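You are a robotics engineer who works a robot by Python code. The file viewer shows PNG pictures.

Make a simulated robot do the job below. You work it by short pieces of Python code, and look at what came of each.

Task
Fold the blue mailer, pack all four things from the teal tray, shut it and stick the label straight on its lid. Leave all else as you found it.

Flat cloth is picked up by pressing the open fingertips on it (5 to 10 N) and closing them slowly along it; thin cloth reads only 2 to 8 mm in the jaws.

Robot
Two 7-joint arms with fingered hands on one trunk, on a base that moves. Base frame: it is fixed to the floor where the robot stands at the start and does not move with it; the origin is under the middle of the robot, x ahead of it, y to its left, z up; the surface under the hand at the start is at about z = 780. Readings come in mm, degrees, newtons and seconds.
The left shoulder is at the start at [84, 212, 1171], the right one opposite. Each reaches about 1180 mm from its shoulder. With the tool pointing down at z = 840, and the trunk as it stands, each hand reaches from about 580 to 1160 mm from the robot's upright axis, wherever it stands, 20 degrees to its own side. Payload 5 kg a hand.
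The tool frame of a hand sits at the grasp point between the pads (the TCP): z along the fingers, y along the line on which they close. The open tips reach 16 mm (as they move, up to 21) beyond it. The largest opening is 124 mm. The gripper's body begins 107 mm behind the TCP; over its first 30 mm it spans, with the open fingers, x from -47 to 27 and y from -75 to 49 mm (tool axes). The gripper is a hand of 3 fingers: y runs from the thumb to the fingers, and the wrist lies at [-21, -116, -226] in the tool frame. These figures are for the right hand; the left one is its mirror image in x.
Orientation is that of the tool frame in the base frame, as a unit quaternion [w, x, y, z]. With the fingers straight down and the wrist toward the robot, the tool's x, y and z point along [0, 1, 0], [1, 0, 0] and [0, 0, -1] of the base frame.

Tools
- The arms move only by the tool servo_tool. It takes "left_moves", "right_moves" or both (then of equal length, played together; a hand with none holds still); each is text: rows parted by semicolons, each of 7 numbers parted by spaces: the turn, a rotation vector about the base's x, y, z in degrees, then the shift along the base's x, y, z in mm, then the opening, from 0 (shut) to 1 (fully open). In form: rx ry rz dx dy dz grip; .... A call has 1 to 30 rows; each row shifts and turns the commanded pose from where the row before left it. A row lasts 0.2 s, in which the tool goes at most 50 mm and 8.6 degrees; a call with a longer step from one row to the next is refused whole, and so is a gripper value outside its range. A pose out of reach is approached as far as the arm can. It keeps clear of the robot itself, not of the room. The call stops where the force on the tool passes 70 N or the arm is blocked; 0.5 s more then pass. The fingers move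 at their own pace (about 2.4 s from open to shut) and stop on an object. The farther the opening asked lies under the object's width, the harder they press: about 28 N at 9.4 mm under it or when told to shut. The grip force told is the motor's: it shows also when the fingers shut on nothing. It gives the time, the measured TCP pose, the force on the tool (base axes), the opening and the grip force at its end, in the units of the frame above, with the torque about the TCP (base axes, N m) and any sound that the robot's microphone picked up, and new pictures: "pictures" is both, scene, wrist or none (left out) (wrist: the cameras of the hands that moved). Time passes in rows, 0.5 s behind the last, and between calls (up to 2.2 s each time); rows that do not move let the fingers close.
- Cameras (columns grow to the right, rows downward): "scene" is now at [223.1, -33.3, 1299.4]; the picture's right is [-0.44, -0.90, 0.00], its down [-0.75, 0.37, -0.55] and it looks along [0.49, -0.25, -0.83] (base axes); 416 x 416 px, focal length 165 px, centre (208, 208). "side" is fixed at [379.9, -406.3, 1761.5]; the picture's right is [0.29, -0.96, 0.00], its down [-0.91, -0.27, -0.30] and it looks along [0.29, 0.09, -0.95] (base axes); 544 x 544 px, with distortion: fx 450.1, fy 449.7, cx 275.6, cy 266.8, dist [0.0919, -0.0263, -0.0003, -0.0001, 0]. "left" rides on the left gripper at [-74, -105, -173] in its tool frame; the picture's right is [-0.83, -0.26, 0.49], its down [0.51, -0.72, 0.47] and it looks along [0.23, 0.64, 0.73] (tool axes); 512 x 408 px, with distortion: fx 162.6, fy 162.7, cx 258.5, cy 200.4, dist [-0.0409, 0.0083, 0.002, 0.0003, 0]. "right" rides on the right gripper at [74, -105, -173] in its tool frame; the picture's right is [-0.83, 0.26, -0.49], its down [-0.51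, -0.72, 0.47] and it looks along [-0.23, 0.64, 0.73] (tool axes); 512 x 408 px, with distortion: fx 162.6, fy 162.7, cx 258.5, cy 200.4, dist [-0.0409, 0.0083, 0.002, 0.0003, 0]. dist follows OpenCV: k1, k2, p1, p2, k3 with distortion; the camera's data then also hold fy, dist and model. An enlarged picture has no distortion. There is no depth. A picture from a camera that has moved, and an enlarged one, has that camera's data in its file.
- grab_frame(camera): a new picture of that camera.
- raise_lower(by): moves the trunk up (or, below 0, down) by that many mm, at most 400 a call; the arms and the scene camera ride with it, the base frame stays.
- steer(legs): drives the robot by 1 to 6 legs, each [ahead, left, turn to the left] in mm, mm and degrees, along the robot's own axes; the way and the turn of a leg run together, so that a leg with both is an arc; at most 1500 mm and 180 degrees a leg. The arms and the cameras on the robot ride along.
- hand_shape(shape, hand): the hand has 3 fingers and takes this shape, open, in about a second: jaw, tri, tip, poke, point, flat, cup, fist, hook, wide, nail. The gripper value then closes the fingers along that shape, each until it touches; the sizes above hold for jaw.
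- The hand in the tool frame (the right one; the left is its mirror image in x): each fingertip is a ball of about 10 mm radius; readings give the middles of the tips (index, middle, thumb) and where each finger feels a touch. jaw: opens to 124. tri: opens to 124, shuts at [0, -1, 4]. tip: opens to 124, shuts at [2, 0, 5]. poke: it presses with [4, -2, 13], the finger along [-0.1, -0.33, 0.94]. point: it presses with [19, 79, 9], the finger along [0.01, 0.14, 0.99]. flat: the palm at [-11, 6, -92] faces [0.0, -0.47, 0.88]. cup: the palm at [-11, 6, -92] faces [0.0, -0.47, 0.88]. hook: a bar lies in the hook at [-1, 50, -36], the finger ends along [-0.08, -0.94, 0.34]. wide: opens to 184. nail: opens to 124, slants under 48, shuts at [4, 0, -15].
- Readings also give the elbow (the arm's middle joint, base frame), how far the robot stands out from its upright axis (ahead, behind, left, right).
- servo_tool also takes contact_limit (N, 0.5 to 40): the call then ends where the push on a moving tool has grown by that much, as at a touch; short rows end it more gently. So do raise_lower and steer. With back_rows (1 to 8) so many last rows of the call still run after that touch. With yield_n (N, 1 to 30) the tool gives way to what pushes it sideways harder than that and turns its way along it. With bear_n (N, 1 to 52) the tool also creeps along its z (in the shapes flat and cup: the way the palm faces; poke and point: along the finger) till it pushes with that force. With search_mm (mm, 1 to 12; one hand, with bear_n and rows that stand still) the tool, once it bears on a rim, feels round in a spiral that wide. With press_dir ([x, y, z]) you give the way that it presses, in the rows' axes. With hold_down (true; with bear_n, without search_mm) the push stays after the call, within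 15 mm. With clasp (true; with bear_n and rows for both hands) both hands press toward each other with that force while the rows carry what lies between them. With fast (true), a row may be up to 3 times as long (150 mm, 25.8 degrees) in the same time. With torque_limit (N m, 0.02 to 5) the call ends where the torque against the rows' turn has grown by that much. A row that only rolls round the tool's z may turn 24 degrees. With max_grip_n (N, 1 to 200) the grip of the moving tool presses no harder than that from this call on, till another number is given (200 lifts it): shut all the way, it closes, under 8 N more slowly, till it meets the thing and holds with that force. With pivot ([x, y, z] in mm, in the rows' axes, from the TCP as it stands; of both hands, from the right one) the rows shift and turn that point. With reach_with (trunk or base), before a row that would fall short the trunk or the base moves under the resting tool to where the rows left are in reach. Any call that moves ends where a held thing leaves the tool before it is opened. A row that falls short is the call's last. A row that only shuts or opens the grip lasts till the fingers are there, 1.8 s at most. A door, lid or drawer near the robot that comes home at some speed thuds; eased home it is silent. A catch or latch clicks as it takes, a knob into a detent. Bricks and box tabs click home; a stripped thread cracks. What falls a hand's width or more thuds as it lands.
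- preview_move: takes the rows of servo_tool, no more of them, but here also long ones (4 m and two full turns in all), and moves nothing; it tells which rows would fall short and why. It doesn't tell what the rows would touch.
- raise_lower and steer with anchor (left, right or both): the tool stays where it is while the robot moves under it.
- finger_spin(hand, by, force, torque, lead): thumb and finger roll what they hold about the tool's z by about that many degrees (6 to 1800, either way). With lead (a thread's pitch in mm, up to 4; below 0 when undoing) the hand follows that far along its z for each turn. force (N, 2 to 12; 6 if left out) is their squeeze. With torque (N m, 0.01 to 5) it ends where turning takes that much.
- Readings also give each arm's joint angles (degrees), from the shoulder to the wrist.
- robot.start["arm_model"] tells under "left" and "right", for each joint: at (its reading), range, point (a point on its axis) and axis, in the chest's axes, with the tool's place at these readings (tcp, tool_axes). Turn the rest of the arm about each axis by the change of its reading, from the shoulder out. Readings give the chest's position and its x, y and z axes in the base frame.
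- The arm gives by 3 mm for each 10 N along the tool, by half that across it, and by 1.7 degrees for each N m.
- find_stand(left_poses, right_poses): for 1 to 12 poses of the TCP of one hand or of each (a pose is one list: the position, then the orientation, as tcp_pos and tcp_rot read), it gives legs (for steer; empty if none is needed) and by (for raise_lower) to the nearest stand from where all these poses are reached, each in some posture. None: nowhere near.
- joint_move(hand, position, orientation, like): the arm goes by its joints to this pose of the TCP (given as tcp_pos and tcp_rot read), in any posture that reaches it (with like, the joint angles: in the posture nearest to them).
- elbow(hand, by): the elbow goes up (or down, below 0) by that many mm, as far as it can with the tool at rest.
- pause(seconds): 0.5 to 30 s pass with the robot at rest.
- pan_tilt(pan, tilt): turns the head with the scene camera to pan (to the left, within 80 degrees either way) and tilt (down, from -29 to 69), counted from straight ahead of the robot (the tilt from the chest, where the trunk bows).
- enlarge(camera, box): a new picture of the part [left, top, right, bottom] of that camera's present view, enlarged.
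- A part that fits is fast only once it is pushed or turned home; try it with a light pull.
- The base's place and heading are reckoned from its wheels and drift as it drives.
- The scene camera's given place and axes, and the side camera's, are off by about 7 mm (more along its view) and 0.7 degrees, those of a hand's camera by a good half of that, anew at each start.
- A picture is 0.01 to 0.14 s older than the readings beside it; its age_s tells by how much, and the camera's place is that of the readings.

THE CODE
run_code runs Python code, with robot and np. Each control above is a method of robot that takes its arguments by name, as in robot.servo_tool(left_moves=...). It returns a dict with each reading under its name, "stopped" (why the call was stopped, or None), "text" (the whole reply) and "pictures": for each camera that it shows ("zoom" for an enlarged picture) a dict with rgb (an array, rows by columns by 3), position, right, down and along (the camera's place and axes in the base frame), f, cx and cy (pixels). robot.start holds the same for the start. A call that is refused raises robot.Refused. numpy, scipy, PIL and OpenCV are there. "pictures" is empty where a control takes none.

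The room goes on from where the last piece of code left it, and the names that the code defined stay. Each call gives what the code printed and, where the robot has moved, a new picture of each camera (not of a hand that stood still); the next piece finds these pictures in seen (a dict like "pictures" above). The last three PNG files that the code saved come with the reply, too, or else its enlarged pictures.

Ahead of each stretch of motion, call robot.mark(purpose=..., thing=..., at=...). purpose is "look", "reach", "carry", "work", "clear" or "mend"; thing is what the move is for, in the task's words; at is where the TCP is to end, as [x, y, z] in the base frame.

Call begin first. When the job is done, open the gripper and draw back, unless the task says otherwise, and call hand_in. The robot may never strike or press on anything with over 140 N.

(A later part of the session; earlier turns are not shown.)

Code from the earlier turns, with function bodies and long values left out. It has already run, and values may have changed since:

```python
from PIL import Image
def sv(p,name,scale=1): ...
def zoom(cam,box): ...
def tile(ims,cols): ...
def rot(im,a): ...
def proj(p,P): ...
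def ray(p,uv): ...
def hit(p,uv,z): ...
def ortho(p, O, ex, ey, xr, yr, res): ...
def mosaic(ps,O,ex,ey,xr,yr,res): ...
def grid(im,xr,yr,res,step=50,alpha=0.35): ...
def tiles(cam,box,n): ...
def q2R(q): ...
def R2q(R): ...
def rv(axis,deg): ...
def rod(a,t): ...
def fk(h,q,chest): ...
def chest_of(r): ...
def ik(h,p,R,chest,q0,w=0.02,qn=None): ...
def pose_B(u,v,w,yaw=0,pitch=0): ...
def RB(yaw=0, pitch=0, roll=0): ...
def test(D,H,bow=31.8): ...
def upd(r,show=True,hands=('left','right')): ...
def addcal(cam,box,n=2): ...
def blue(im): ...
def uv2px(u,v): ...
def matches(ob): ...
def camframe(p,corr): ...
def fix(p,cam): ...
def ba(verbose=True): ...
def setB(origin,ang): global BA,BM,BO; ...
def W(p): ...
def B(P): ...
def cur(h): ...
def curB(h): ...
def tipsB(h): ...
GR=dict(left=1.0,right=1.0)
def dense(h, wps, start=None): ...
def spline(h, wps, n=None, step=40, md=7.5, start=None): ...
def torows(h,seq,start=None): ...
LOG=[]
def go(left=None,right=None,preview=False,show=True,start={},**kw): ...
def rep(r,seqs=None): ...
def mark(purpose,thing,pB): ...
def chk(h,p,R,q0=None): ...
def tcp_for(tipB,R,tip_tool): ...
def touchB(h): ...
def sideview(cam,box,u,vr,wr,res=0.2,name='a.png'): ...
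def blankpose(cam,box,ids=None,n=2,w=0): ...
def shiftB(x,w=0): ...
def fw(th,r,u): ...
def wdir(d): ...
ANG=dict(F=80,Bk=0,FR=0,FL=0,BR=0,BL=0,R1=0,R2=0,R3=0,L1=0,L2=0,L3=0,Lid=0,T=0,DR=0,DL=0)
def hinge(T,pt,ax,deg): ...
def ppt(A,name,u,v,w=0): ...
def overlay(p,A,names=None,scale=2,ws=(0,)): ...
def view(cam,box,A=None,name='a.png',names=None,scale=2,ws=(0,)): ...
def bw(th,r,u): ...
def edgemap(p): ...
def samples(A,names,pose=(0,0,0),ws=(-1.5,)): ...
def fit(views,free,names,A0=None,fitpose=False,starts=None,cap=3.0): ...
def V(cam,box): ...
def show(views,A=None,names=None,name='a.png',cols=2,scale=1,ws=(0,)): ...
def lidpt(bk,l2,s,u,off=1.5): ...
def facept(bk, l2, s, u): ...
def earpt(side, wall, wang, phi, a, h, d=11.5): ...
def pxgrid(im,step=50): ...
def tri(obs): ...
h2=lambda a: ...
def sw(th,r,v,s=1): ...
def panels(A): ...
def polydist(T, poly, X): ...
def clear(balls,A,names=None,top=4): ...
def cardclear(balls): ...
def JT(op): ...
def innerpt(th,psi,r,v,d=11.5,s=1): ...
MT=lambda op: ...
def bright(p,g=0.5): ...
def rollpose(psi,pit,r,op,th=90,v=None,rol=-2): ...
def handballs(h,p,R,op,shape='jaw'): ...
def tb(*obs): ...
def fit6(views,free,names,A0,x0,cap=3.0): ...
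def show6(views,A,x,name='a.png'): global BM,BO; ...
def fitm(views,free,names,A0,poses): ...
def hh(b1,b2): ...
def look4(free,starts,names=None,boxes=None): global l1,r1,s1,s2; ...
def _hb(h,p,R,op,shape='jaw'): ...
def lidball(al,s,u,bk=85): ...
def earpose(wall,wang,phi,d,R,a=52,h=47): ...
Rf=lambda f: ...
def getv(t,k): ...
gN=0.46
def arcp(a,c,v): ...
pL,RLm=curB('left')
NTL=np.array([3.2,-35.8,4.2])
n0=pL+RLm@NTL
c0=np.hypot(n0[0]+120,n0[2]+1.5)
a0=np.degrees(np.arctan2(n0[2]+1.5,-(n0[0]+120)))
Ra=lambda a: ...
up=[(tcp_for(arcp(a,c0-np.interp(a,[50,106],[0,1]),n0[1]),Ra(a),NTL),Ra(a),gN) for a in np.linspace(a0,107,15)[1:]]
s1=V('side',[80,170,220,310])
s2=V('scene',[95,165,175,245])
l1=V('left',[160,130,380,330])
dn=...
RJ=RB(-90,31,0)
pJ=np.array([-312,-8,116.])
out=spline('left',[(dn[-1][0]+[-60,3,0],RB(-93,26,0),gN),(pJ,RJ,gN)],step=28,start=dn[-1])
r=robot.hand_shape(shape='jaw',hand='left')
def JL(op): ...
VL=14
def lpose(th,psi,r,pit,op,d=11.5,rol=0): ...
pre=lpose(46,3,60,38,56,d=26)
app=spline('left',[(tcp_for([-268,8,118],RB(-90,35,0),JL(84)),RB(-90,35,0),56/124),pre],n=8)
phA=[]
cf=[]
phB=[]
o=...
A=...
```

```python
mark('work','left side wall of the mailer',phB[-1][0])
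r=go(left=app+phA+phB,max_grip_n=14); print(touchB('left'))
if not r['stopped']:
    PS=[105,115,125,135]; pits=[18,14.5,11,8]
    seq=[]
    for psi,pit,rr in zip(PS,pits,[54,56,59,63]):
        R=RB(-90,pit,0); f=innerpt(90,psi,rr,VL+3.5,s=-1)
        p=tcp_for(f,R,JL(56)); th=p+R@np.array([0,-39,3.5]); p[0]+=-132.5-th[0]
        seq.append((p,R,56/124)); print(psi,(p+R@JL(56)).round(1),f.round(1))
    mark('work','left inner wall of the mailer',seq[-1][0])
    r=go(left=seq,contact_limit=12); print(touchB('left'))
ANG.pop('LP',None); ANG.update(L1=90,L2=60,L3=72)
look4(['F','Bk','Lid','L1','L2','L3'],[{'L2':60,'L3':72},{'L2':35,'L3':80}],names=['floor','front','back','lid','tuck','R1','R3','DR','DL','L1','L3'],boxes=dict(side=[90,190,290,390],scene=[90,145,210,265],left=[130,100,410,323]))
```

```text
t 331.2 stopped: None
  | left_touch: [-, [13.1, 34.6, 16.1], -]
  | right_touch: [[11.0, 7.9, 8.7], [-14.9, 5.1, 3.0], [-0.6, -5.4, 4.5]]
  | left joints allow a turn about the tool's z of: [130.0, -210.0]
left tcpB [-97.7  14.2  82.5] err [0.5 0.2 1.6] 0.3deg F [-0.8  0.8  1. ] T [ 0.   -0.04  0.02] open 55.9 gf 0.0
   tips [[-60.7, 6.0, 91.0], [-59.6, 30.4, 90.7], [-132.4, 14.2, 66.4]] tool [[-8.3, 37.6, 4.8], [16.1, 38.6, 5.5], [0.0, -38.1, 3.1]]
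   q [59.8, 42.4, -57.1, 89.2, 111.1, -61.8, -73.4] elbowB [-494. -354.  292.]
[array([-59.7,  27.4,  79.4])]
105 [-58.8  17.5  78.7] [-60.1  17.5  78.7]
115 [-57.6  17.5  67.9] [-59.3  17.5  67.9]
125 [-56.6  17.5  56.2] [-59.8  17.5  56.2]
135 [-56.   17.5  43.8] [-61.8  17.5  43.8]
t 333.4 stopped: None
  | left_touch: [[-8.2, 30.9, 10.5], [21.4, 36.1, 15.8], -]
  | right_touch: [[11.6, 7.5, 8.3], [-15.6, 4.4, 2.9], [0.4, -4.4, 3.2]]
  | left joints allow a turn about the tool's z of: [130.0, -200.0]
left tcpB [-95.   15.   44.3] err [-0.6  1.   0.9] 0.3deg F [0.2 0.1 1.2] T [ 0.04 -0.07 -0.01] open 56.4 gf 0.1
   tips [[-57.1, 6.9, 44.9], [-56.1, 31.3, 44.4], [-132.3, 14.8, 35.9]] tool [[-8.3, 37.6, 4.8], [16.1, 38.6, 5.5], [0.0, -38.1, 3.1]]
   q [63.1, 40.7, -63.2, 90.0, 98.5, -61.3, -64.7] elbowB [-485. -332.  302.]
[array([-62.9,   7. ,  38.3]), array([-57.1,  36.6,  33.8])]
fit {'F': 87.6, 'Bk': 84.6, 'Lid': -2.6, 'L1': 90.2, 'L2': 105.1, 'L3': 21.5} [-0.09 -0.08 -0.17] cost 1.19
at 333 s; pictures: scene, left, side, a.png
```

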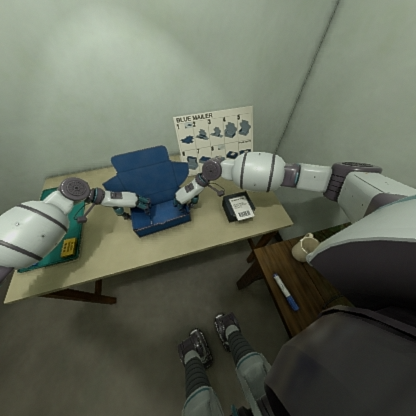

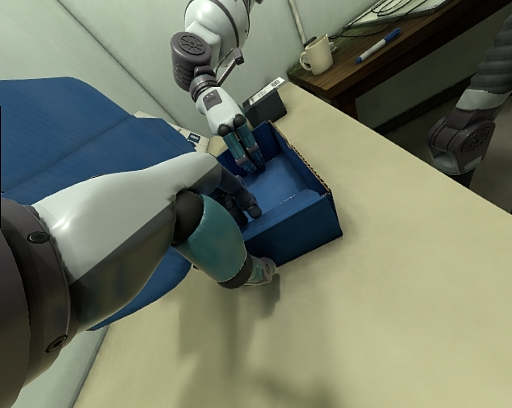

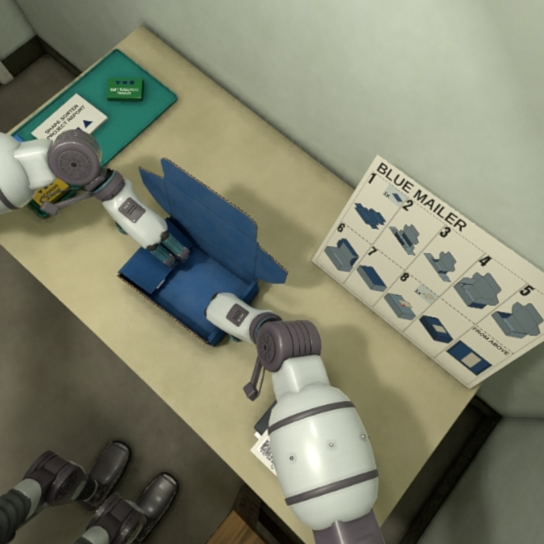

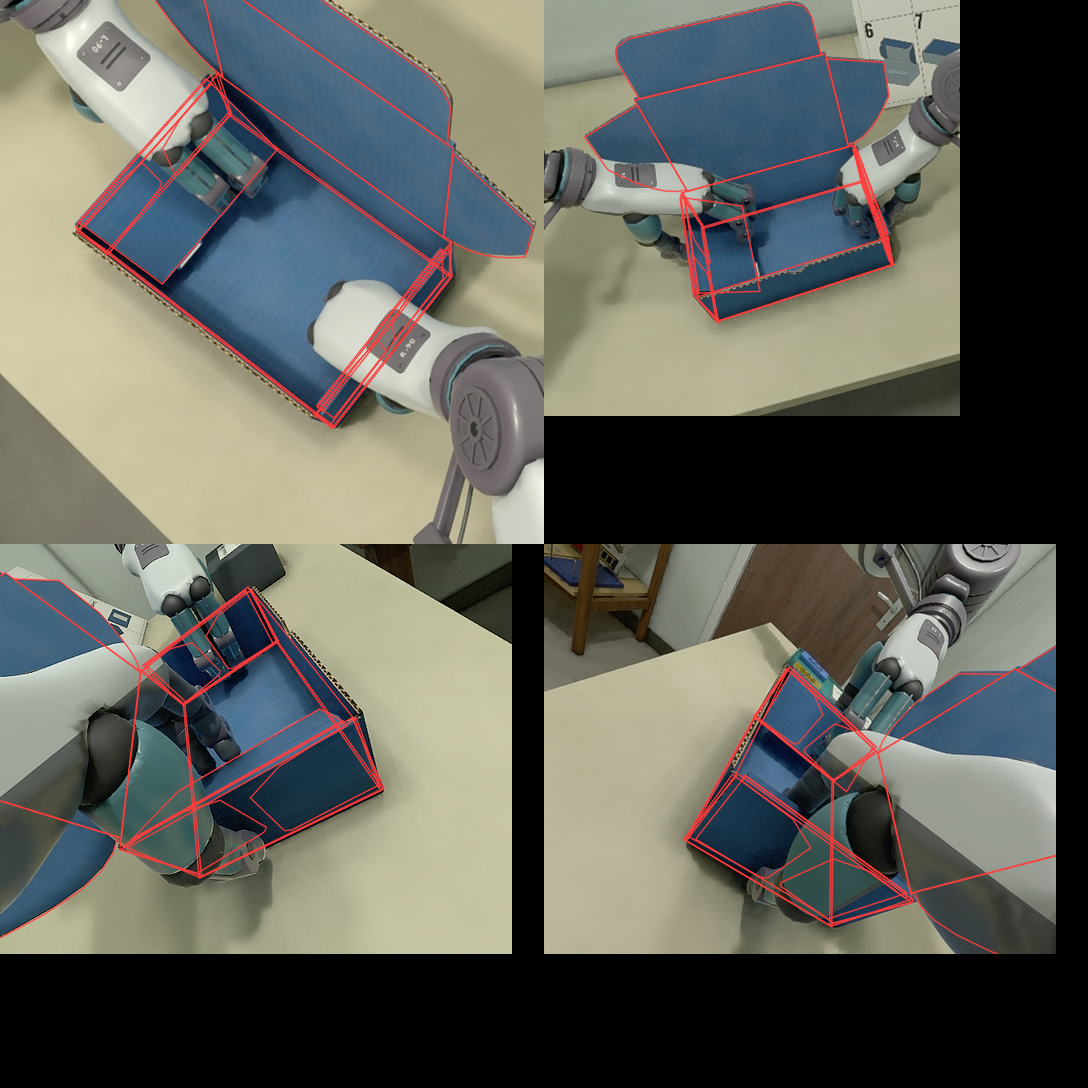

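```python
ops=[50,44,38,32,26,20,14,8,0]; seq=[]
for i,o in enumerate(ops):
    f=(i+1)/len(ops); R=RB(-90,8*(1-min(1,1.3*f)),0); oe=max(9,o-3*min(1,3*f))
    seq.append((tcp_for([-132.3,14.8,36-13*min(1,1.25*f)],R,[0,-oe/2-10.5,3.3]),R,o/124))
seq+=[seq[-1]]*4
mark('work','left inner wall of the mailer',seq[-1][0])
r=go(left=seq,max_grip_n=12); print(touchB('left')); rep(r,('right',))
l6=V('left',[285,185,345,233]); s6=V('scene',[125,190,170,240]); s7=V('side',[112,225,182,295]); r6=V('right',[245,95,315,151])
Image.fromarray(tile([bright(v,0.5)['rgb'] for v in(l6,s6,s7,r6)],2)).save('b.png')
```

```text
t 336.9 stopped: None
  | left_mean force: [-1.9, -4.4, 0.6]
  | left_touch: [[-8.1, 15.8, 5.8], [15.2, 16.1, 5.9], [-1.7, -6.6, 2.1]]
  | right_mean force: [1.33, -0.43, 17.66]
  | right_touch: [[10.8, 7.1, 8.9], [-14.9, 5.2, 3.5], [-0.1, -5.0, 3.8]]
  | left joints allow a turn about the tool's z of: [140.0, -150.0]
left tcpB [-115.3   15.5   26. ] err [ 2.   0.7 -0.3] 0.3deg F [ 3.6 -0.3  1.5] T [ 0.01 -0.02  0.02] open 25.5 gf 12.2
   tips [[-92.3, 7.9, 21.2], [-91.2, 30.7, 21.7], [-130.3, 14.3, 23.1]] tool [[-7.6, 23.0, 4.9], [15.2, 24.0, 4.4], [-1.3, -15.1, 2.9]]
   q [65.9, 40.8, -67.4, 89.9, 92.4, -62.9, -60.8] elbowB [-481. -323.  311.]
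[array([-99.5,   7.4,  20.3]), array([-99.1,  30.7,  20.2]), array([-121.8,   13.9,   23.9])]
t 336.9 stopped: None
  | left_mean force: [-1.9, -4.4, 0.6]
  | left_touch: [[-8.1, 15.8, 5.8], [15.2, 16.1, 5.9], [-1.7, -6.6, 2.1]]
  | right_mean force: [1.33, -0.43, 17.66]
  | right_touch: [[10.8, 7.1, 8.9], [-14.9, 5.2, 3.5], [-0.1, -5.0, 3.8]]
  | left joints allow a turn about the tool's z of: [140.0, -150.0]
right tcpB [118.5 -12.8  15.8]  F [ 1.   1.9 18.3] T [-0.19  0.17 -0.09] open 6.0 gf 28.1
   tips [[106.6, -21.6, 12.4], [106.1, 2.3, 15.0], [129.6, -11.3, 11.7]] tool [[9.2, 11.3, 4.1], [-14.8, 12.3, 3.3], [-1.4, -11.5, 2.9]]
   q [57.1, 51.4, -65.3, 102.4, 88.8, -46.3, -52.4] elbowB [ 585. -294.  318.]
at 337 s; pictures: scene, left, side, b.png
```

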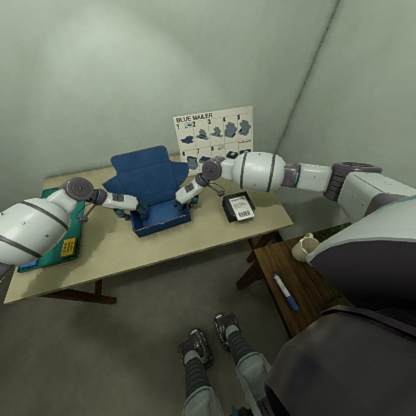

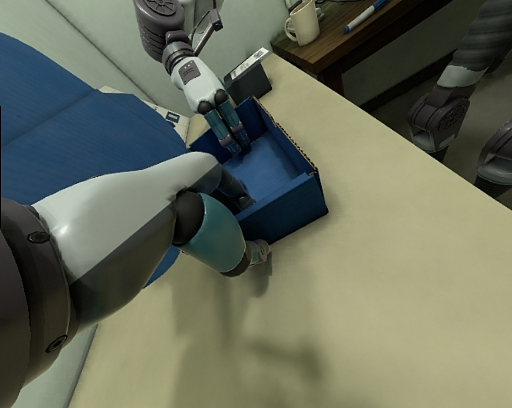

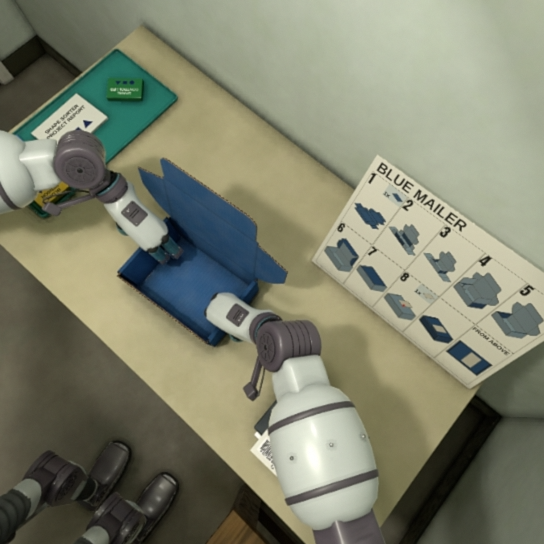

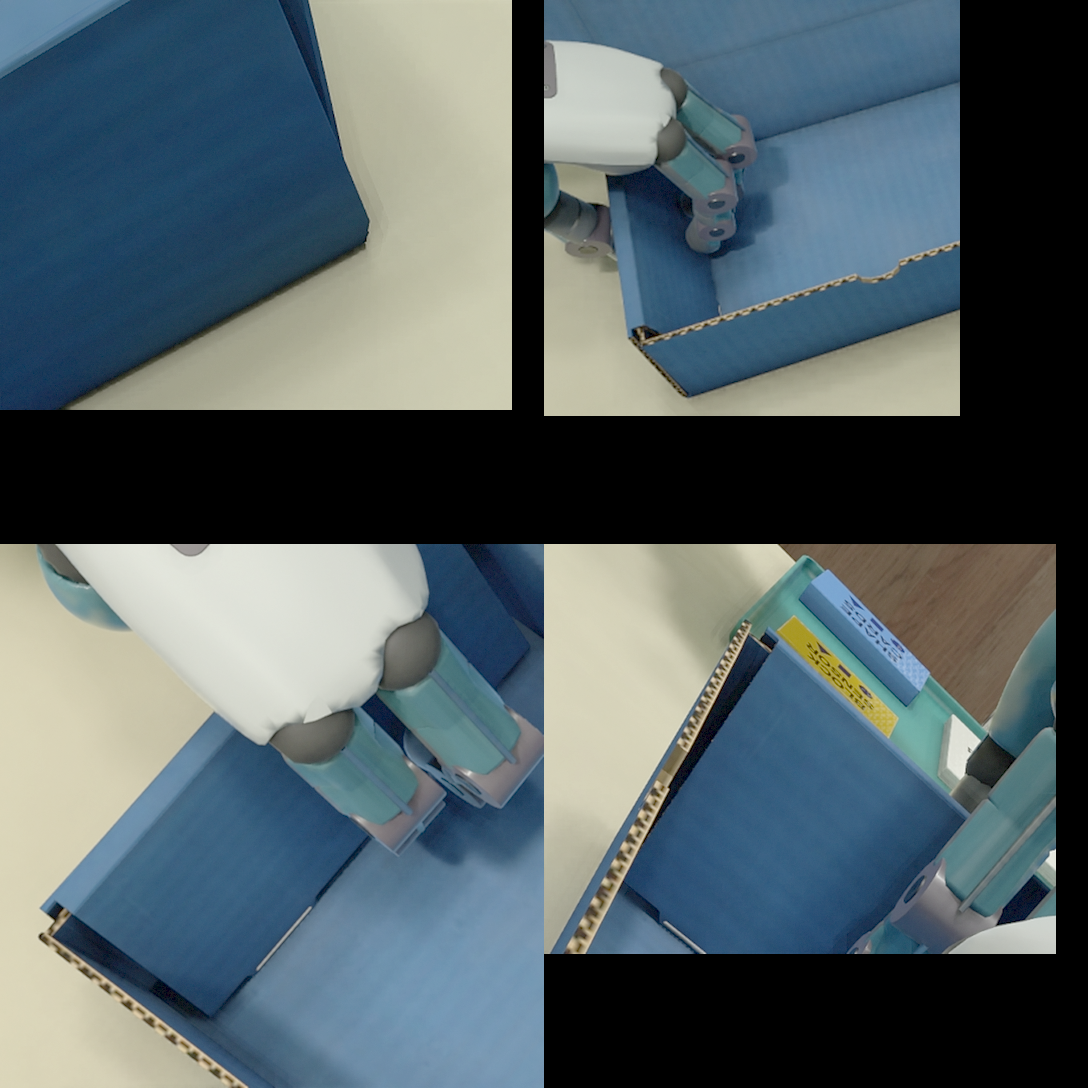

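```python
import inspect
print(ANG,BO,BA,GR)
print(curB('left'),curB('right'))
```

```text
{'F': np.float64(87.57013456016836), 'Bk': np.float64(84.61502214639576), 'FR': 90, 'FL': np.float64(87.23104565212182), 'BR': 90, 'BL': np.float64(92.37879508523795), 'R1': 90, 'R2': 90, 'R3': 90, 'L1': np.float64(90.1781131717716), 'L2': np.float64(105.13325159140173), 'L3': np.float64(21.472464637153802), 'Lid': np.float64(-2.647304630273419), 'T': np.float64(0.988058354935058), 'DR': 0, 'DL': 0} [ 581.46181969 -161.41917127  782.28646588] -20.1732524683335 {'left': 0.0, 'right': 0}
(array([-115.25070557,   15.5465329 ,   26.01353412]), array([[ 3.85854199e-03,  9.99984793e-01,  3.94032299e-03],
       [ 9.99992305e-01, -3.86130200e-03,  6.93086871e-04],
       [ 7.08291108e-04,  3.93761836e-03, -9.99991997e-01]])) (array([118.46019387, -12.79452356,  15.81353412]), array([[-0.01485944, -0.99341406, -0.11361207],
       [-0.99741238,  0.00673337,  0.07157661],
       [-0.07034022,  0.11438167, -0.99094353]]))
at 337 s; pictures: none, as the robot has not moved
```

```python
for l in LOG[-2:]: print(l,'\n----')
s1=V('side',[90,190,290,390]); s2=V('scene',[90,145,210,265]); l1=V('left',[130,60,430,300]); r1=V('right',[130,40,430,280])
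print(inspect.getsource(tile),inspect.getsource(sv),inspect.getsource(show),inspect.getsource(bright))
sv(tile([bright(x,0.7)['rgb'] for x in (s1,s2,l1,r1)],2),'a.png') if False else None
show([bright(x,0.7) for x in (s1,s2,l1,r1)])
```

```text
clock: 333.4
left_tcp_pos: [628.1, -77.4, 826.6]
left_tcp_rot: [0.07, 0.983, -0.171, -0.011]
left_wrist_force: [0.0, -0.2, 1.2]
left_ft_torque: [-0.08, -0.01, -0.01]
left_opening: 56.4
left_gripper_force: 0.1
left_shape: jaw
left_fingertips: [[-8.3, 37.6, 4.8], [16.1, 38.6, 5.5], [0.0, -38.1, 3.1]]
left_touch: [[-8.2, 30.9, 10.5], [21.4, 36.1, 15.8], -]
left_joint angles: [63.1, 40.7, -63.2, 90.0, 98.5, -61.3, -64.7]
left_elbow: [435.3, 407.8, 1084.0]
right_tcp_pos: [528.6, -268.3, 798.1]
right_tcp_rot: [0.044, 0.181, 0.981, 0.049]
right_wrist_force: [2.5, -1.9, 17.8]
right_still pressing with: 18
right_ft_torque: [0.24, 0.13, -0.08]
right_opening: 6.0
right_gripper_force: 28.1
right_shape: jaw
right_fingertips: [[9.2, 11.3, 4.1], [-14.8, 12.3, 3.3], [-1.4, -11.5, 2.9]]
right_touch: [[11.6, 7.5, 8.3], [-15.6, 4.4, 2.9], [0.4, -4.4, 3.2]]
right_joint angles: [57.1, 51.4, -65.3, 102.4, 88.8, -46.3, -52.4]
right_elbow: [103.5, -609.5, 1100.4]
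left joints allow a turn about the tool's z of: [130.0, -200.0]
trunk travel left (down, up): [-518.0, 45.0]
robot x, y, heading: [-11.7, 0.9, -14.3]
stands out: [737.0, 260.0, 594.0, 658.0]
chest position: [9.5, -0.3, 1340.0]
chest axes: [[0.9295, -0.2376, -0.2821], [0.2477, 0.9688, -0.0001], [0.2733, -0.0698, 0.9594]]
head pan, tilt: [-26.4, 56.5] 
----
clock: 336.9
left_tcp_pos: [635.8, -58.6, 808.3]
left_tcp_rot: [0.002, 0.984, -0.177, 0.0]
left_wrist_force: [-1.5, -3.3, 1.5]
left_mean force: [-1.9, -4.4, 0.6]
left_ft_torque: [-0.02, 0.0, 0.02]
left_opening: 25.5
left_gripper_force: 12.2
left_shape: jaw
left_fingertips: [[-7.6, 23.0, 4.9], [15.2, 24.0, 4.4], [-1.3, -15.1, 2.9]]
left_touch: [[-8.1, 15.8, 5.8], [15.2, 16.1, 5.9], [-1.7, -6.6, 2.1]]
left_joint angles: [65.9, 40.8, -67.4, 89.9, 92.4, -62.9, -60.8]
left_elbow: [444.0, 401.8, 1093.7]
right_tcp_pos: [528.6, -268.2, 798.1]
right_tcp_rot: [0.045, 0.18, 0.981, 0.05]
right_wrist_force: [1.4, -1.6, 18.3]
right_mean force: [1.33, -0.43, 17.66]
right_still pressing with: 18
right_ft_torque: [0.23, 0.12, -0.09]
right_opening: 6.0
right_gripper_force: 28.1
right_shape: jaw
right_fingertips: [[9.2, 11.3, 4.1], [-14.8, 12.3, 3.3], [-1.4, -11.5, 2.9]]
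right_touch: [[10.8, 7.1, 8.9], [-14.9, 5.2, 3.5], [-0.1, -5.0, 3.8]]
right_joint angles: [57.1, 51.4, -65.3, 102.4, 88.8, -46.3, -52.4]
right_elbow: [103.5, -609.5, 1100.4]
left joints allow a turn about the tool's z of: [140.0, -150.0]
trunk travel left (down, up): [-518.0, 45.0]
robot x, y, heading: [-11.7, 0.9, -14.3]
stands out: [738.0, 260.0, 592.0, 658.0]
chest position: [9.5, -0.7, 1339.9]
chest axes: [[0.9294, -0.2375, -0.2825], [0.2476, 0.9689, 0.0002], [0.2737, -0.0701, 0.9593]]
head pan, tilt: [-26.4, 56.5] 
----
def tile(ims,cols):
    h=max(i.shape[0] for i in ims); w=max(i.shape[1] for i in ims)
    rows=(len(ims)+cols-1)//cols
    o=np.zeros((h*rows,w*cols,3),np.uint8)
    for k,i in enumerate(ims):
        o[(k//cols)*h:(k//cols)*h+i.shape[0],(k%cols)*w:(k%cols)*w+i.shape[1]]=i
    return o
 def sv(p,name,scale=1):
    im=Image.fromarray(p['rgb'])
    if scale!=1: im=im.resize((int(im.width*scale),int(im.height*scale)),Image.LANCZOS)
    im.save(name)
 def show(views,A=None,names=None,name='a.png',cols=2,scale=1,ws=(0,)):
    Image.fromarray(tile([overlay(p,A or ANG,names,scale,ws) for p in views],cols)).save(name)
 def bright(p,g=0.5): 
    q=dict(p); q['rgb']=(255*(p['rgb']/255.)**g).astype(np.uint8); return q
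at 337 s; pictures: a.png
```

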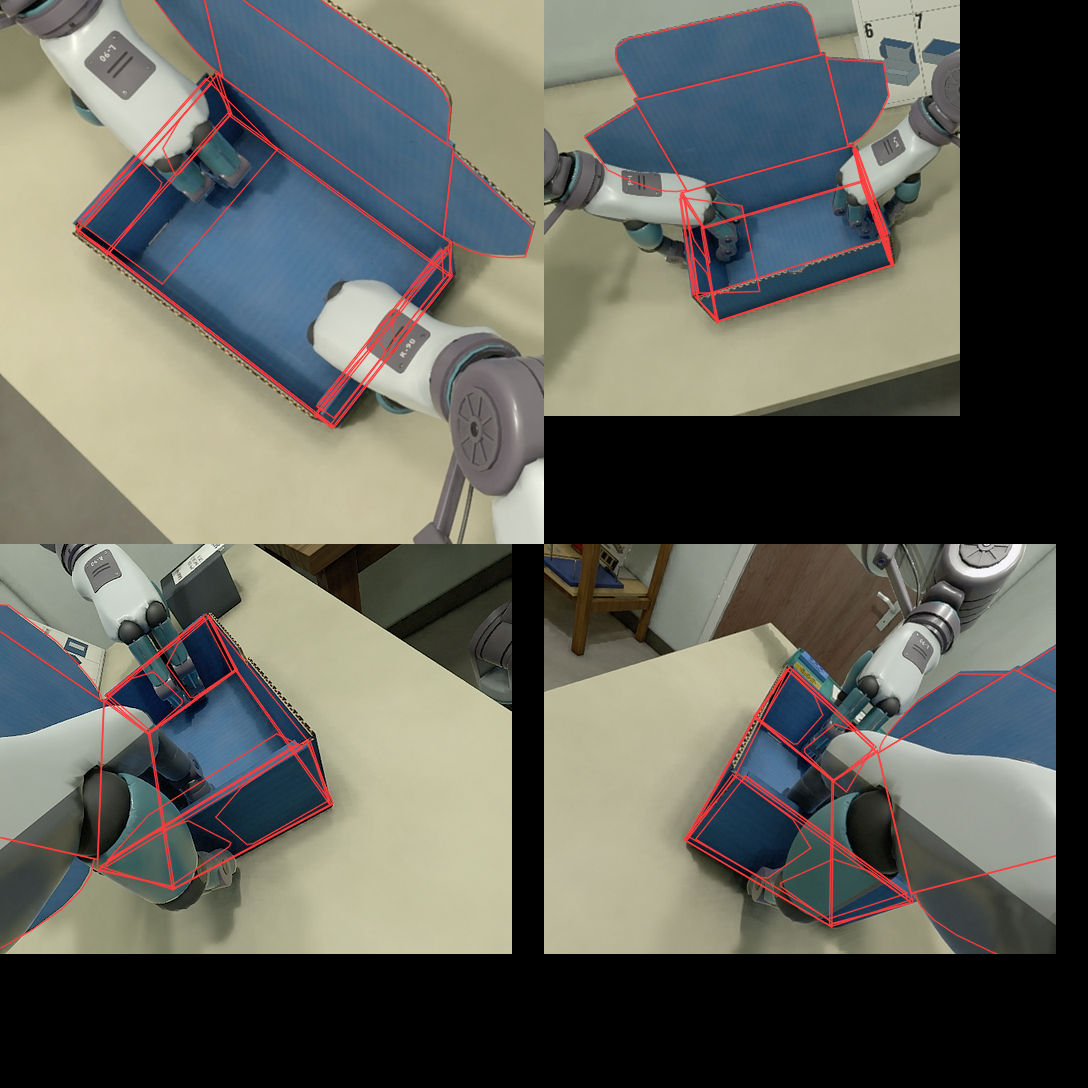

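```python
z1=V('side',[110,235,190,315]); z2=V('right',[235,95,335,175]); z3=V('left',[220,120,340,230]); z4=V('scene',[120,190,170,245])
Image.fromarray(tile([bright(x,0.6)['rgb'] for x in (z1,z2,z3,z4)],2)).save('a.png')
```

```text
at 337 s; pictures: a.png
```

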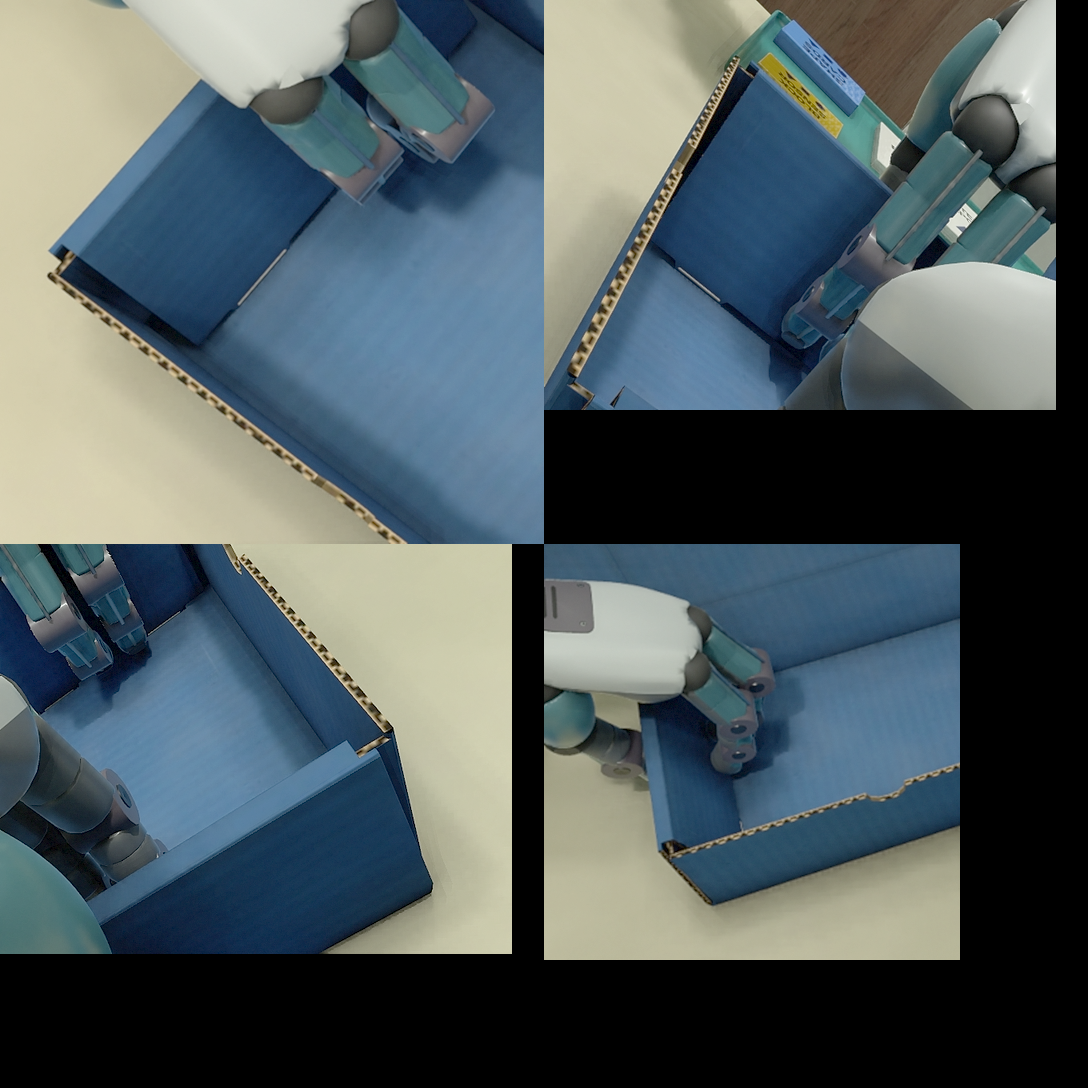

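```python
mark('work','left inner wall of the blue mailer',(-116.5,15.5,27))
R=RB(-90,0,0)
seq=[(np.array([-115.8,15.5,26.4]),R,0.0),(np.array([-116.3,15.5,26.8]),R,0.0)]+[(np.array([-116.5,15.5,27]),R,0.0)]*5
r=go(left=seq,max_grip_n=30)
```

```text
t 338.4 stopped: None
  | left_mean force: [0.8, 2.95, -0.17]
  | left_touch: [[-8.6, 7.1, 3.8], [15.2, 6.8, 4.0], [-0.6, -2.0, 0.9]]
  | right_mean force: [0.47, -2.1, 18.09]
  | right_touch: [[10.8, 8.1, 8.8], [-15.6, 4.7, 3.5], [0.2, -5.9, 4.0]]
  | left joints allow a turn about the tool's z of: [140.0, -150.0]
left tcpB [-120.6   13.8   26.4] err [-4.1 -1.7 -0.6] 0.6deg F [-2.2  1.3 -0.8] T [-0.04 -0.    0.  ] open 12.8 gf 27.8
   tips [[-106.4, 4.4, 21.4], [-105.5, 27.8, 21.9], [-130.6, 12.7, 25.3]] tool [[-9.4, 14.2, 4.9], [14.0, 15.1, 4.3], [-1.1, -10.0, 1.2]]
   q [66.1, 40.9, -67.6, 89.9, 92.1, -63.4, -60.5] elbowB [-482. -323.  317.]
at 338 s; pictures: scene, left, side
```

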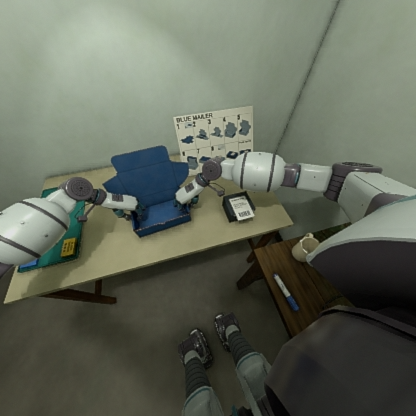

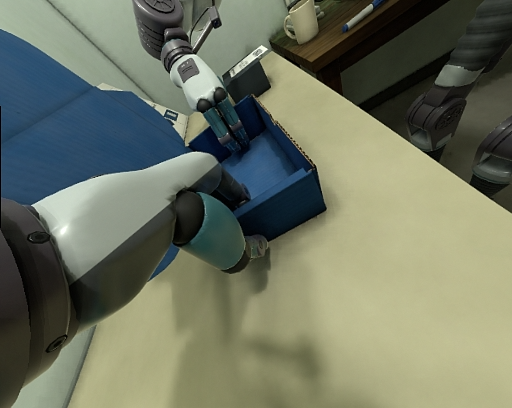

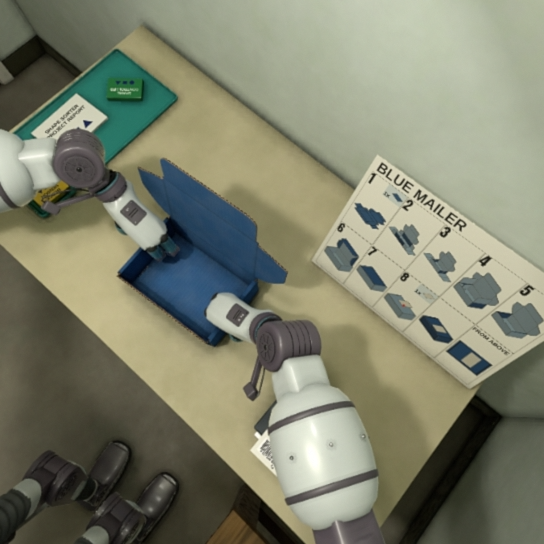

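```python
z1=V('side',[110,235,190,315]); z2=V('right',[235,95,335,175]); z3=V('left',[200,150,340,270]); z4=V('scene',[120,190,170,245])
Image.fromarray(tile([bright(x,0.6)['rgb'] for x in (z1,z2,z3,z4)],2)).save('a.png'); print(LOG[-1])
```

```text
clock: 338.4
left_tcp_pos: [636.0, -53.0, 808.7]
left_tcp_rot: [-0.005, 0.984, -0.176, -0.001]
left_wrist_force: [2.0, 1.6, -0.8]
left_mean force: [0.8, 2.95, -0.17]
left_ft_torque: [0.01, 0.04, 0.0]
left_opening: 12.8
left_gripper_force: 27.8
left_shape: jaw
left_fingertips: [[-9.4, 14.2, 4.9], [14.0, 15.1, 4.3], [-1.1, -10.0, 1.2]]
left_touch: [[-8.6, 7.1, 3.8], [15.2, 6.8, 4.0], [-0.6, -2.0, 0.9]]
left_joint angles: [66.1, 40.9, -67.6, 89.9, 92.1, -63.4, -60.5]
left_elbow: [444.1, 402.1, 1098.8]
right_tcp_pos: [528.6, -268.2, 798.1]
right_tcp_rot: [0.043, 0.18, 0.982, 0.048]
right_wrist_force: [0.6, -1.8, 17.6]
right_mean force: [0.47, -2.1, 18.09]
right_still pressing with: 18
right_ft_torque: [0.26, 0.12, -0.05]
right_opening: 6.0
right_gripper_force: 28.6
right_shape: jaw
right_fingertips: [[9.2, 11.3, 4.1], [-14.8, 12.3, 3.3], [-1.4, -11.5, 2.9]]
right_touch: [[10.8, 8.1, 8.8], [-15.6, 4.7, 3.5], [0.2, -5.9, 4.0]]
right_joint angles: [57.1, 51.4, -65.3, 102.4, 88.8, -46.3, -52.4]
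right_elbow: [103.5, -609.5, 1100.4]
left joints allow a turn about the tool's z of: [140.0, -150.0]
trunk travel left (down, up): [-518.0, 45.0]
robot x, y, heading: [-11.6, 0.9, -14.3]
stands out: [739.0, 260.0, 594.0, 657.0]
chest position: [9.9, -0.1, 1339.9]
chest axes: [[0.9293, -0.2376, -0.2827], [0.2476, 0.9689, -0.0003], [0.274, -0.0697, 0.9592]]
head pan, tilt: [-26.4, 56.5]
at 338 s; pictures: a.png
```

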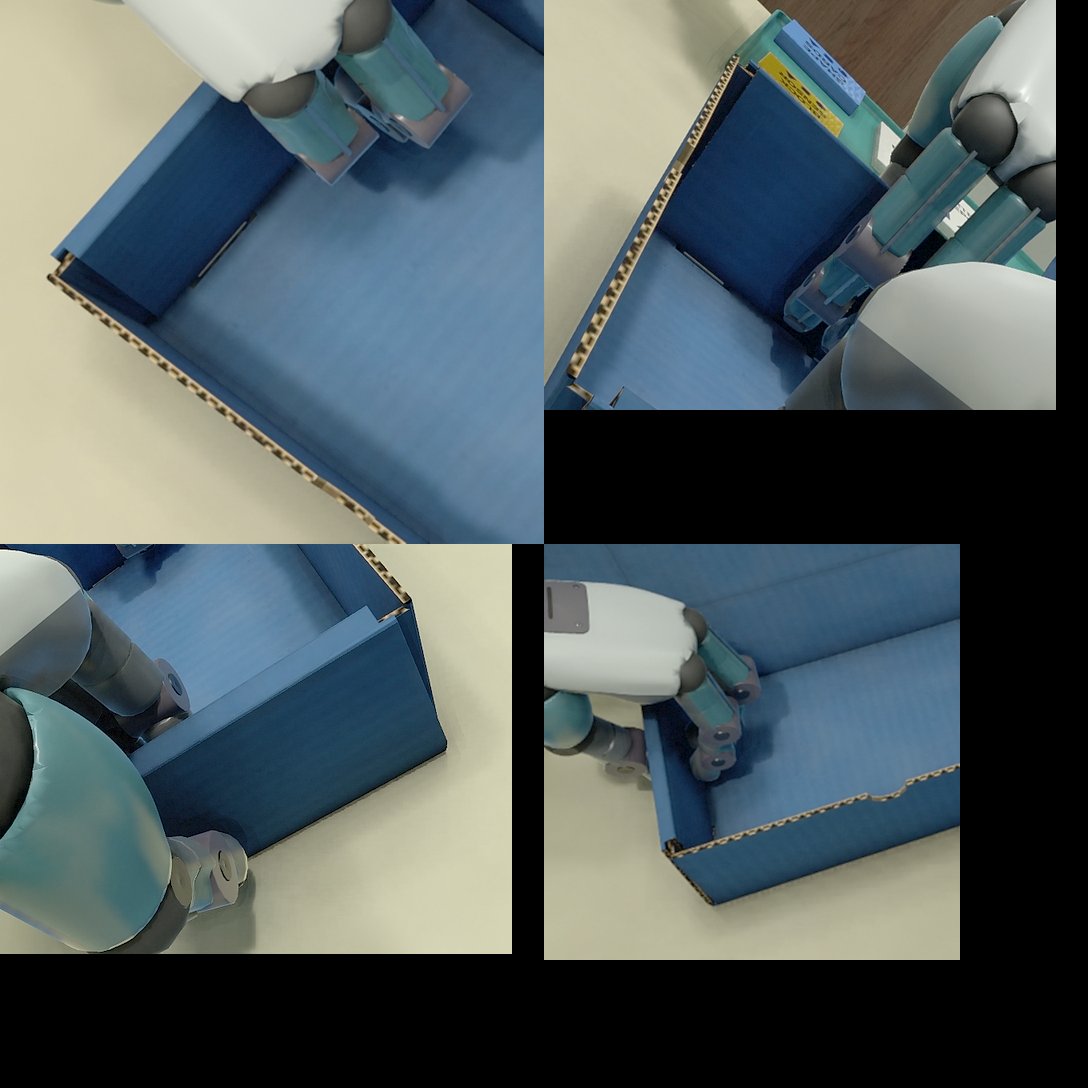

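```python
z1=V('right',[252,135,282,159]); z2=V('left',[235,135,275,167]); z3=V('side',[128,258,158,288]); z4=V('right',[262,98,302,130])
Image.fromarray(tile([bright(x,0.45)['rgb'] for x in (z1,z2,z3,z4)],2)).save('a.png')
for nm,p in (('right',z1),('side',z3)):
    print(nm,[proj(p,W(np.array(x,float))).round(0).tolist() for x in [(-112.5,-50,0),(-112.5,-25,0),(-112.5,-50,3),(-109.5,-50,0)]])
```

```text
right [[181.0, 183.0], [308.0, 286.0], [192.0, 168.0], [177.0, 191.0]]
side [[227.0, 307.0], [345.0, 172.0], [221.0, 301.0], [243.0, 319.0]]
at 338 s; pictures: a.png
```

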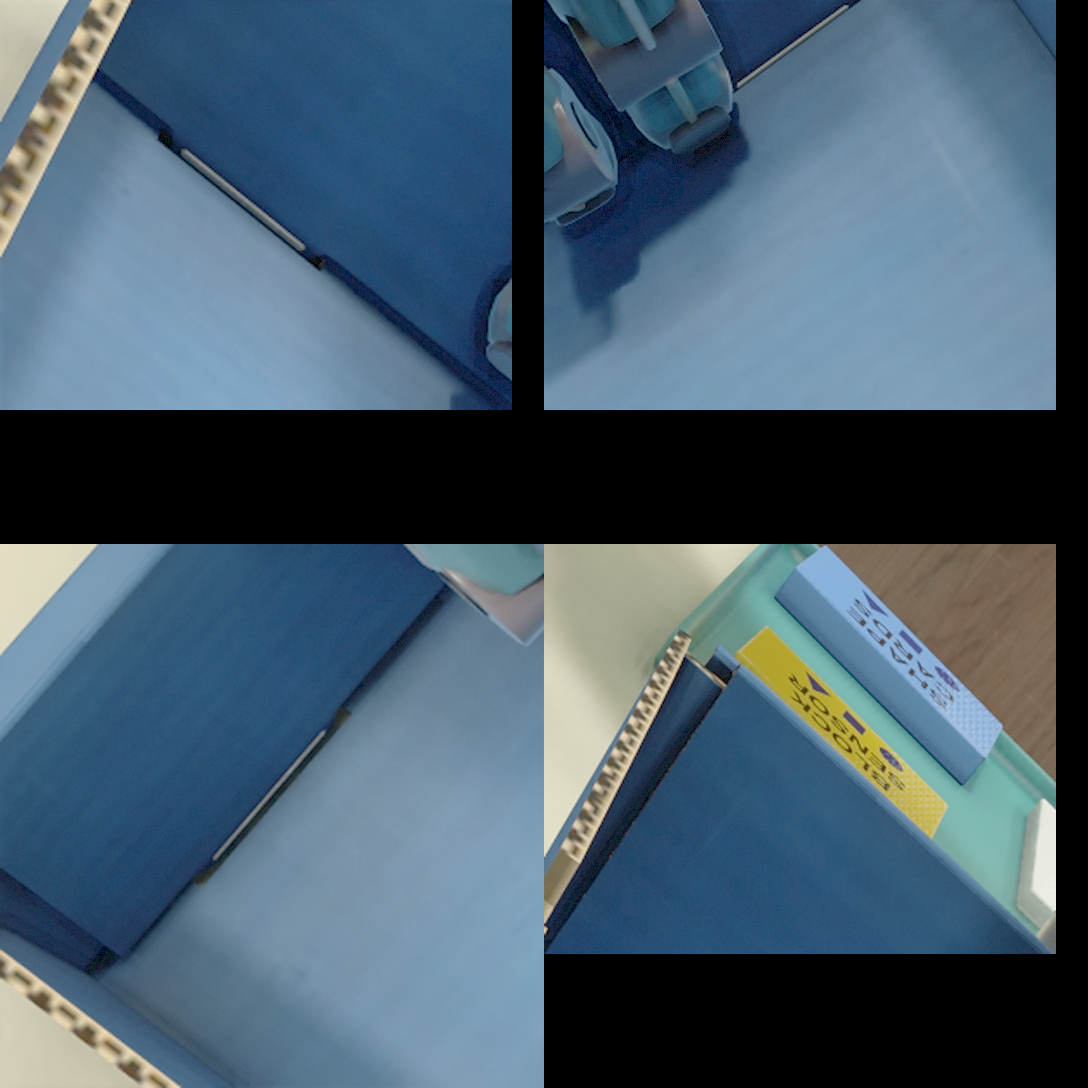

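```python
idx=[i for i,l in enumerate(LOG) if 'click' in l]; print(idx,len(LOG))
def brief(l):
    d=dict(x.split(': ',1) for x in l.split('\n') if ': ' in x)
    out=[d.get('clock')]
    for h in('left','right'):
        out.append('%s p%s F%s op%s gf%s'%(h[0],B(np.array(eval(d[h+'_tcp_pos']))).round(0).tolist(),d.get(h+'_mean force',d.get(h+'_wrist_force')),d[h+'_opening'],d[h+'_gripper_force']))
    out+= [x for x in l.split('\n') if 'heard' in x or 'stop' in x]
    return ' | '.join(out)
for i in range(idx[0]-10,idx[0]+3): print(i,brief(LOG[i]))
print(LOG[idx[0]])
```

```text
[82] 105
72 237.9 | l p[-124.0, -32.0, 67.0] F[-0.84, 12.1, 4.12] op169.9 gf5.1 | r p[103.0, -16.0, 69.0] F[0.9, -11.19, 2.43] op53.9 gf0.1
73 241.1 | l p[-127.0, -39.0, 58.0] F[0.67, 3.5, 1.98] op169.0 gf4.6 | r p[106.0, -16.0, 74.0] F[-0.27, -3.69, -0.39] op51.5 gf6.3
74 243.9 | l p[-126.0, -41.0, 59.0] F[0.4, 1.0, 0.7] op168.6 gf5.1 | r p[104.0, -17.0, 42.0] F[-1.6, -1.7, 4.8] op51.3 gf1.2
75 246.2 | l p[-125.0, -41.0, 60.0] F[-2.5, 1.4, 2.0] op153.5 gf17.3 | r p[103.0, -22.0, 41.0] F[0.6, -1.1, 1.1] op52.2 gf0.9
76 250.1 | l p[-126.0, -42.0, 59.0] F[0.23, 0.69, 0.45] op108.5 gf1.0 | r p[112.0, -18.0, 31.0] F[-0.71, -0.8, 1.89] op24.6 gf0.5
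77 251.5 | l p[-126.0, -40.0, 60.0] F[0.0, 0.5, 0.0] op127.8 gf0.1 | r p[120.0, -16.0, 28.0] F[-0.4, -0.6, -0.8] op13.5 gf28.1 | stopped in row 4 (left hand): the held thing left the tool; the commanded pose is now the measured one
78 254.3 | l p[-127.0, -43.0, 59.0] F[0.59, 0.36, 0.24] op131.9 gf0.0 | r p[117.0, -16.0, 22.0] F[-3.46, -2.6, 36.33] op12.6 gf27.7
79 257.9 | l p[97.0, -152.0, 64.0] F[0.5, -0.1, -0.1] op61.8 gf0.0 | r p[118.0, -15.0, 15.0] F[-1.1, -0.7, 20.1] op11.3 gf7.9
80 259.6 | l p[98.0, -138.0, 62.0] F[-3.9, 2.1, 1.2] op61.7 gf0.1 | r p[119.0, -13.0, 16.0] F[2.4, -1.6, 1.1] op8.8 gf8.0 | stopped in row 6 (left hand): the force on the tool changed by as much as was asked; the commanded pose now lies on the row's line, as far along as the tool got
81 261.4 | l p[111.0, -111.0, 91.0] F[-0.9, 1.5, 1.2] op61.8 gf0.0 | r p[119.0, -12.0, 16.0] F[2.1, -0.8, 3.2] op8.6 gf8.8
82 263.4 | l p[111.0, -111.0, 82.0] F[-4.82, 3.26, 24.3] op62.4 gf0.0 | r p[119.0, -13.0, 16.0] F[4.79, -2.09, 2.95] op8.5 gf8.2 | heard: click, click
83 265.8 | l p[22.0, -97.0, 153.0] F[-0.5, 0.5, 0.6] op61.6 gf0.0 | r p[119.0, -13.0, 16.0] F[0.2, -0.2, 2.5] op6.3 gf27.8
84 267.0 | l p[23.0, -99.0, 153.0] F[0.09, -0.16, 0.11] op61.6 gf0.1 | r p[119.0, -12.0, 16.0] F[-0.77, -1.18, 15.4] op6.4 gf28.4
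clock: 263.4
left_tcp_pos: [439.1, -227.1, 864.1]
left_tcp_rot: [0.111, 0.813, 0.567, 0.073]
left_wrist_force: [-7.0, 5.9, 35.5]
left_mean force: [-4.82, 3.26, 24.3]
left_ft_torque: [-0.72, -1.53, 0.14]
left_opening: 62.4
left_gripper_force: 0.0
left_shape: wide
left_fingertips: [[-8.0, 42.2, 5.8], [16.0, 41.3, 5.0], [0.2, -41.9, 4.2]]
left_touch: [[-4.1, 44.2, 15.2], -, -]
left_joint angles: [21.8, 9.3, -51.9, 124.6, -27.1, -82.9, 43.5]
left_elbow: [157.0, 228.3, 864.3]
right_tcp_pos: [527.8, -269.0, 798.2]
right_tcp_rot: [0.045, 0.181, 0.982, 0.044]
right_wrist_force: [5.9, -3.0, 2.9]
right_mean force: [4.79, -2.09, 2.95]
right_ft_torque: [0.09, 0.01, -0.04]
right_opening: 8.5
right_gripper_force: 8.2
right_shape: jaw
right_fingertips: [[8.5, 12.0, 4.5], [-14.4, 13.6, 4.2], [-1.0, -12.4, 2.7]]
right_touch: [[11.2, 8.9, 10.5], [-15.8, 5.4, 3.4], [-0.7, -4.9, 3.8]]
right_joint angles: [57.4, 51.5, -65.5, 102.7, 88.1, -46.4, -51.8]
right_elbow: [106.7, -607.2, 1097.5]
left joints allow a turn about the tool's z of: [300.0, -90.0]
trunk travel left (down, up): [-518.0, 46.0]
robot x, y, heading: [-11.7, 0.9, -14.3]
stands out: [644.0, 260.0, 355.0, 657.0]
chest position: [7.1, -0.9, 1340.1]
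chest axes: [[0.929, -0.2376, -0.2836], [0.2476, 0.9689, -0.0007], [0.2749, -0.0695, 0.959]]
head pan, tilt: [-26.4, 56.5]
heard: click, click
at 338 s; pictures: none, as the robot has not moved
```

```python
ANG.update(L2=90,L3=90)
pr,Rr=curB('right'); pl,Rl=curB('left')
Rp=RB(0,12,0); tip=np.array([8,42,5.5])
pP=tcp_for(np.array([-117,-57,97.]),Rp,tip); print(pP)
st=(pr+np.array([0,0,-5.5]),Rr)
seq=[(pr+np.array([0,0,-1.]),Rr,0.5),(pr+np.array([0,0,1.]),Rr,0.5),(pr+np.array([0,0,3.]),Rr,0.5)]
GR0=dict(GR); GR['right']=0.5
seq+=spline('right',[((118,-15,60),RB(90,5,-3),0.5),((108,-28,112),RB(84,6,0),0.5),((10,-85,135),RB(42,9,0),0.5),((-88,-101,118),RB(6,12,0),0.5),(pP,Rp,0.5)],step=30,start=seq[-1])
GR.update(GR0)
bl=handballs('left',pl,Rl,10)
for p,R,g in seq:
    b=handballs('right',p,R,62 if p[2]>20 else 20)
    print(p.round(0),clear(b,ANG,top=2),hh(b,bl)[0])
r=go(right=seq,preview=True,start={'right':st})
```

```text
[-109.          -99.22571353   93.64752079]
[118. -13.  15.] [(1.5, 'floor', 'index', 11), (3.1, 'floor', 'middle', 23)] (130.9, 'middle', 'index')
[118. -13.  17.] [(3.5, 'floor', 'index', 11), (4.2, 'R3', 'middle', 23)] (130.8, 'middle', 'index')
[118. -13.  19.] [(4.2, 'R3', 'middle', 23), (4.6, 'R3', 'index', 11)] (130.8, 'middle', 'index')
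[118. -14.  48.] [(25.5, 'R3', 'middle', 23), (25.6, 'R3', 'index', 11)] (121.3, 'middle', 'index')
[116. -18.  80.] [(26.4, 'R1', 'thumb', 39), (26.8, 'R2', 'middle', 23)] (120.8, 'middle', 'index')
[110. -26. 109.] [(27.6, 'R1', 'thumb', 39), (27.6, 'R2', 'thumb', 39)] (116.3, 'middle', 'index')
[101. -35. 118.] [(27.0, 'R1', 'thumb', 39), (27.0, 'R2', 'thumb', 39)] (110.1, 'index', 'index')
[ 87. -46. 124.] [(26.9, 'R1', 'thumb', 39), (26.9, 'R2', 'thumb', 39)] (99.5, 'index', 'index')
[ 69. -57. 129.] [(31.7, 'R2', 'thumb', 39), (31.7, 'R3', 'thumb', 39)] (87.7, 'index', 'index')
[ 49. -69. 132.] [(37.5, 'front', 'thumb', 39), (45.8, 'R2', 'thumb', 39)] (76.2, 'index', 'index')
[ 29. -78. 134.] [(43.8, 'front', 'thumb', 39), (52.4, 'front', 'index', 11)] (65.9, 'index', 'index')
[ 10. -85. 135.] [(49.5, 'front', 'thumb', 39), (52.6, 'front', 'index', 11)] (56.3, 'index', 'palm')
[ -9. -90. 134.] [(52.1, 'front', 'index', 11), (53.6, 'front', 'thumb', 39)] (46.3, 'index', 'palm')
[-29. -94. 132.] [(50.3, 'front', 'index', 11), (54.5, 'front', 'middle', 23)] (37.6, 'index', 'palm')
[-50. -98. 129.] [(47.2, 'front', 'index', 11), (50.3, 'front', 'middle', 23)] (30.9, 'index', 'palm')
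[ -70. -100.  124.] [(43.0, 'front', 'index', 11), (44.5, 'L2', 'index', 11)] (26.8, 'index', 'palm')
[ -90. -101.  117.] [(33.0, 'L2', 'index', 11), (33.0, 'L3', 'index', 11)] (25.2, 'middle', 'palm')
[-109.  -99.   94.] [(7.9, 'L2', 'index', 11), (8.1, 'L1', 'index', 11)] (24.9, 'middle', 'palm')
18 rows; every row is in reach
right fingertips at the last pose, as now bent (base frame): [[539.0, -21.0, 870.0], [532.0, -44.0, 871.0], [514.0, -23.0, 867.0]]
at 338 s; pictures: scene, side
```

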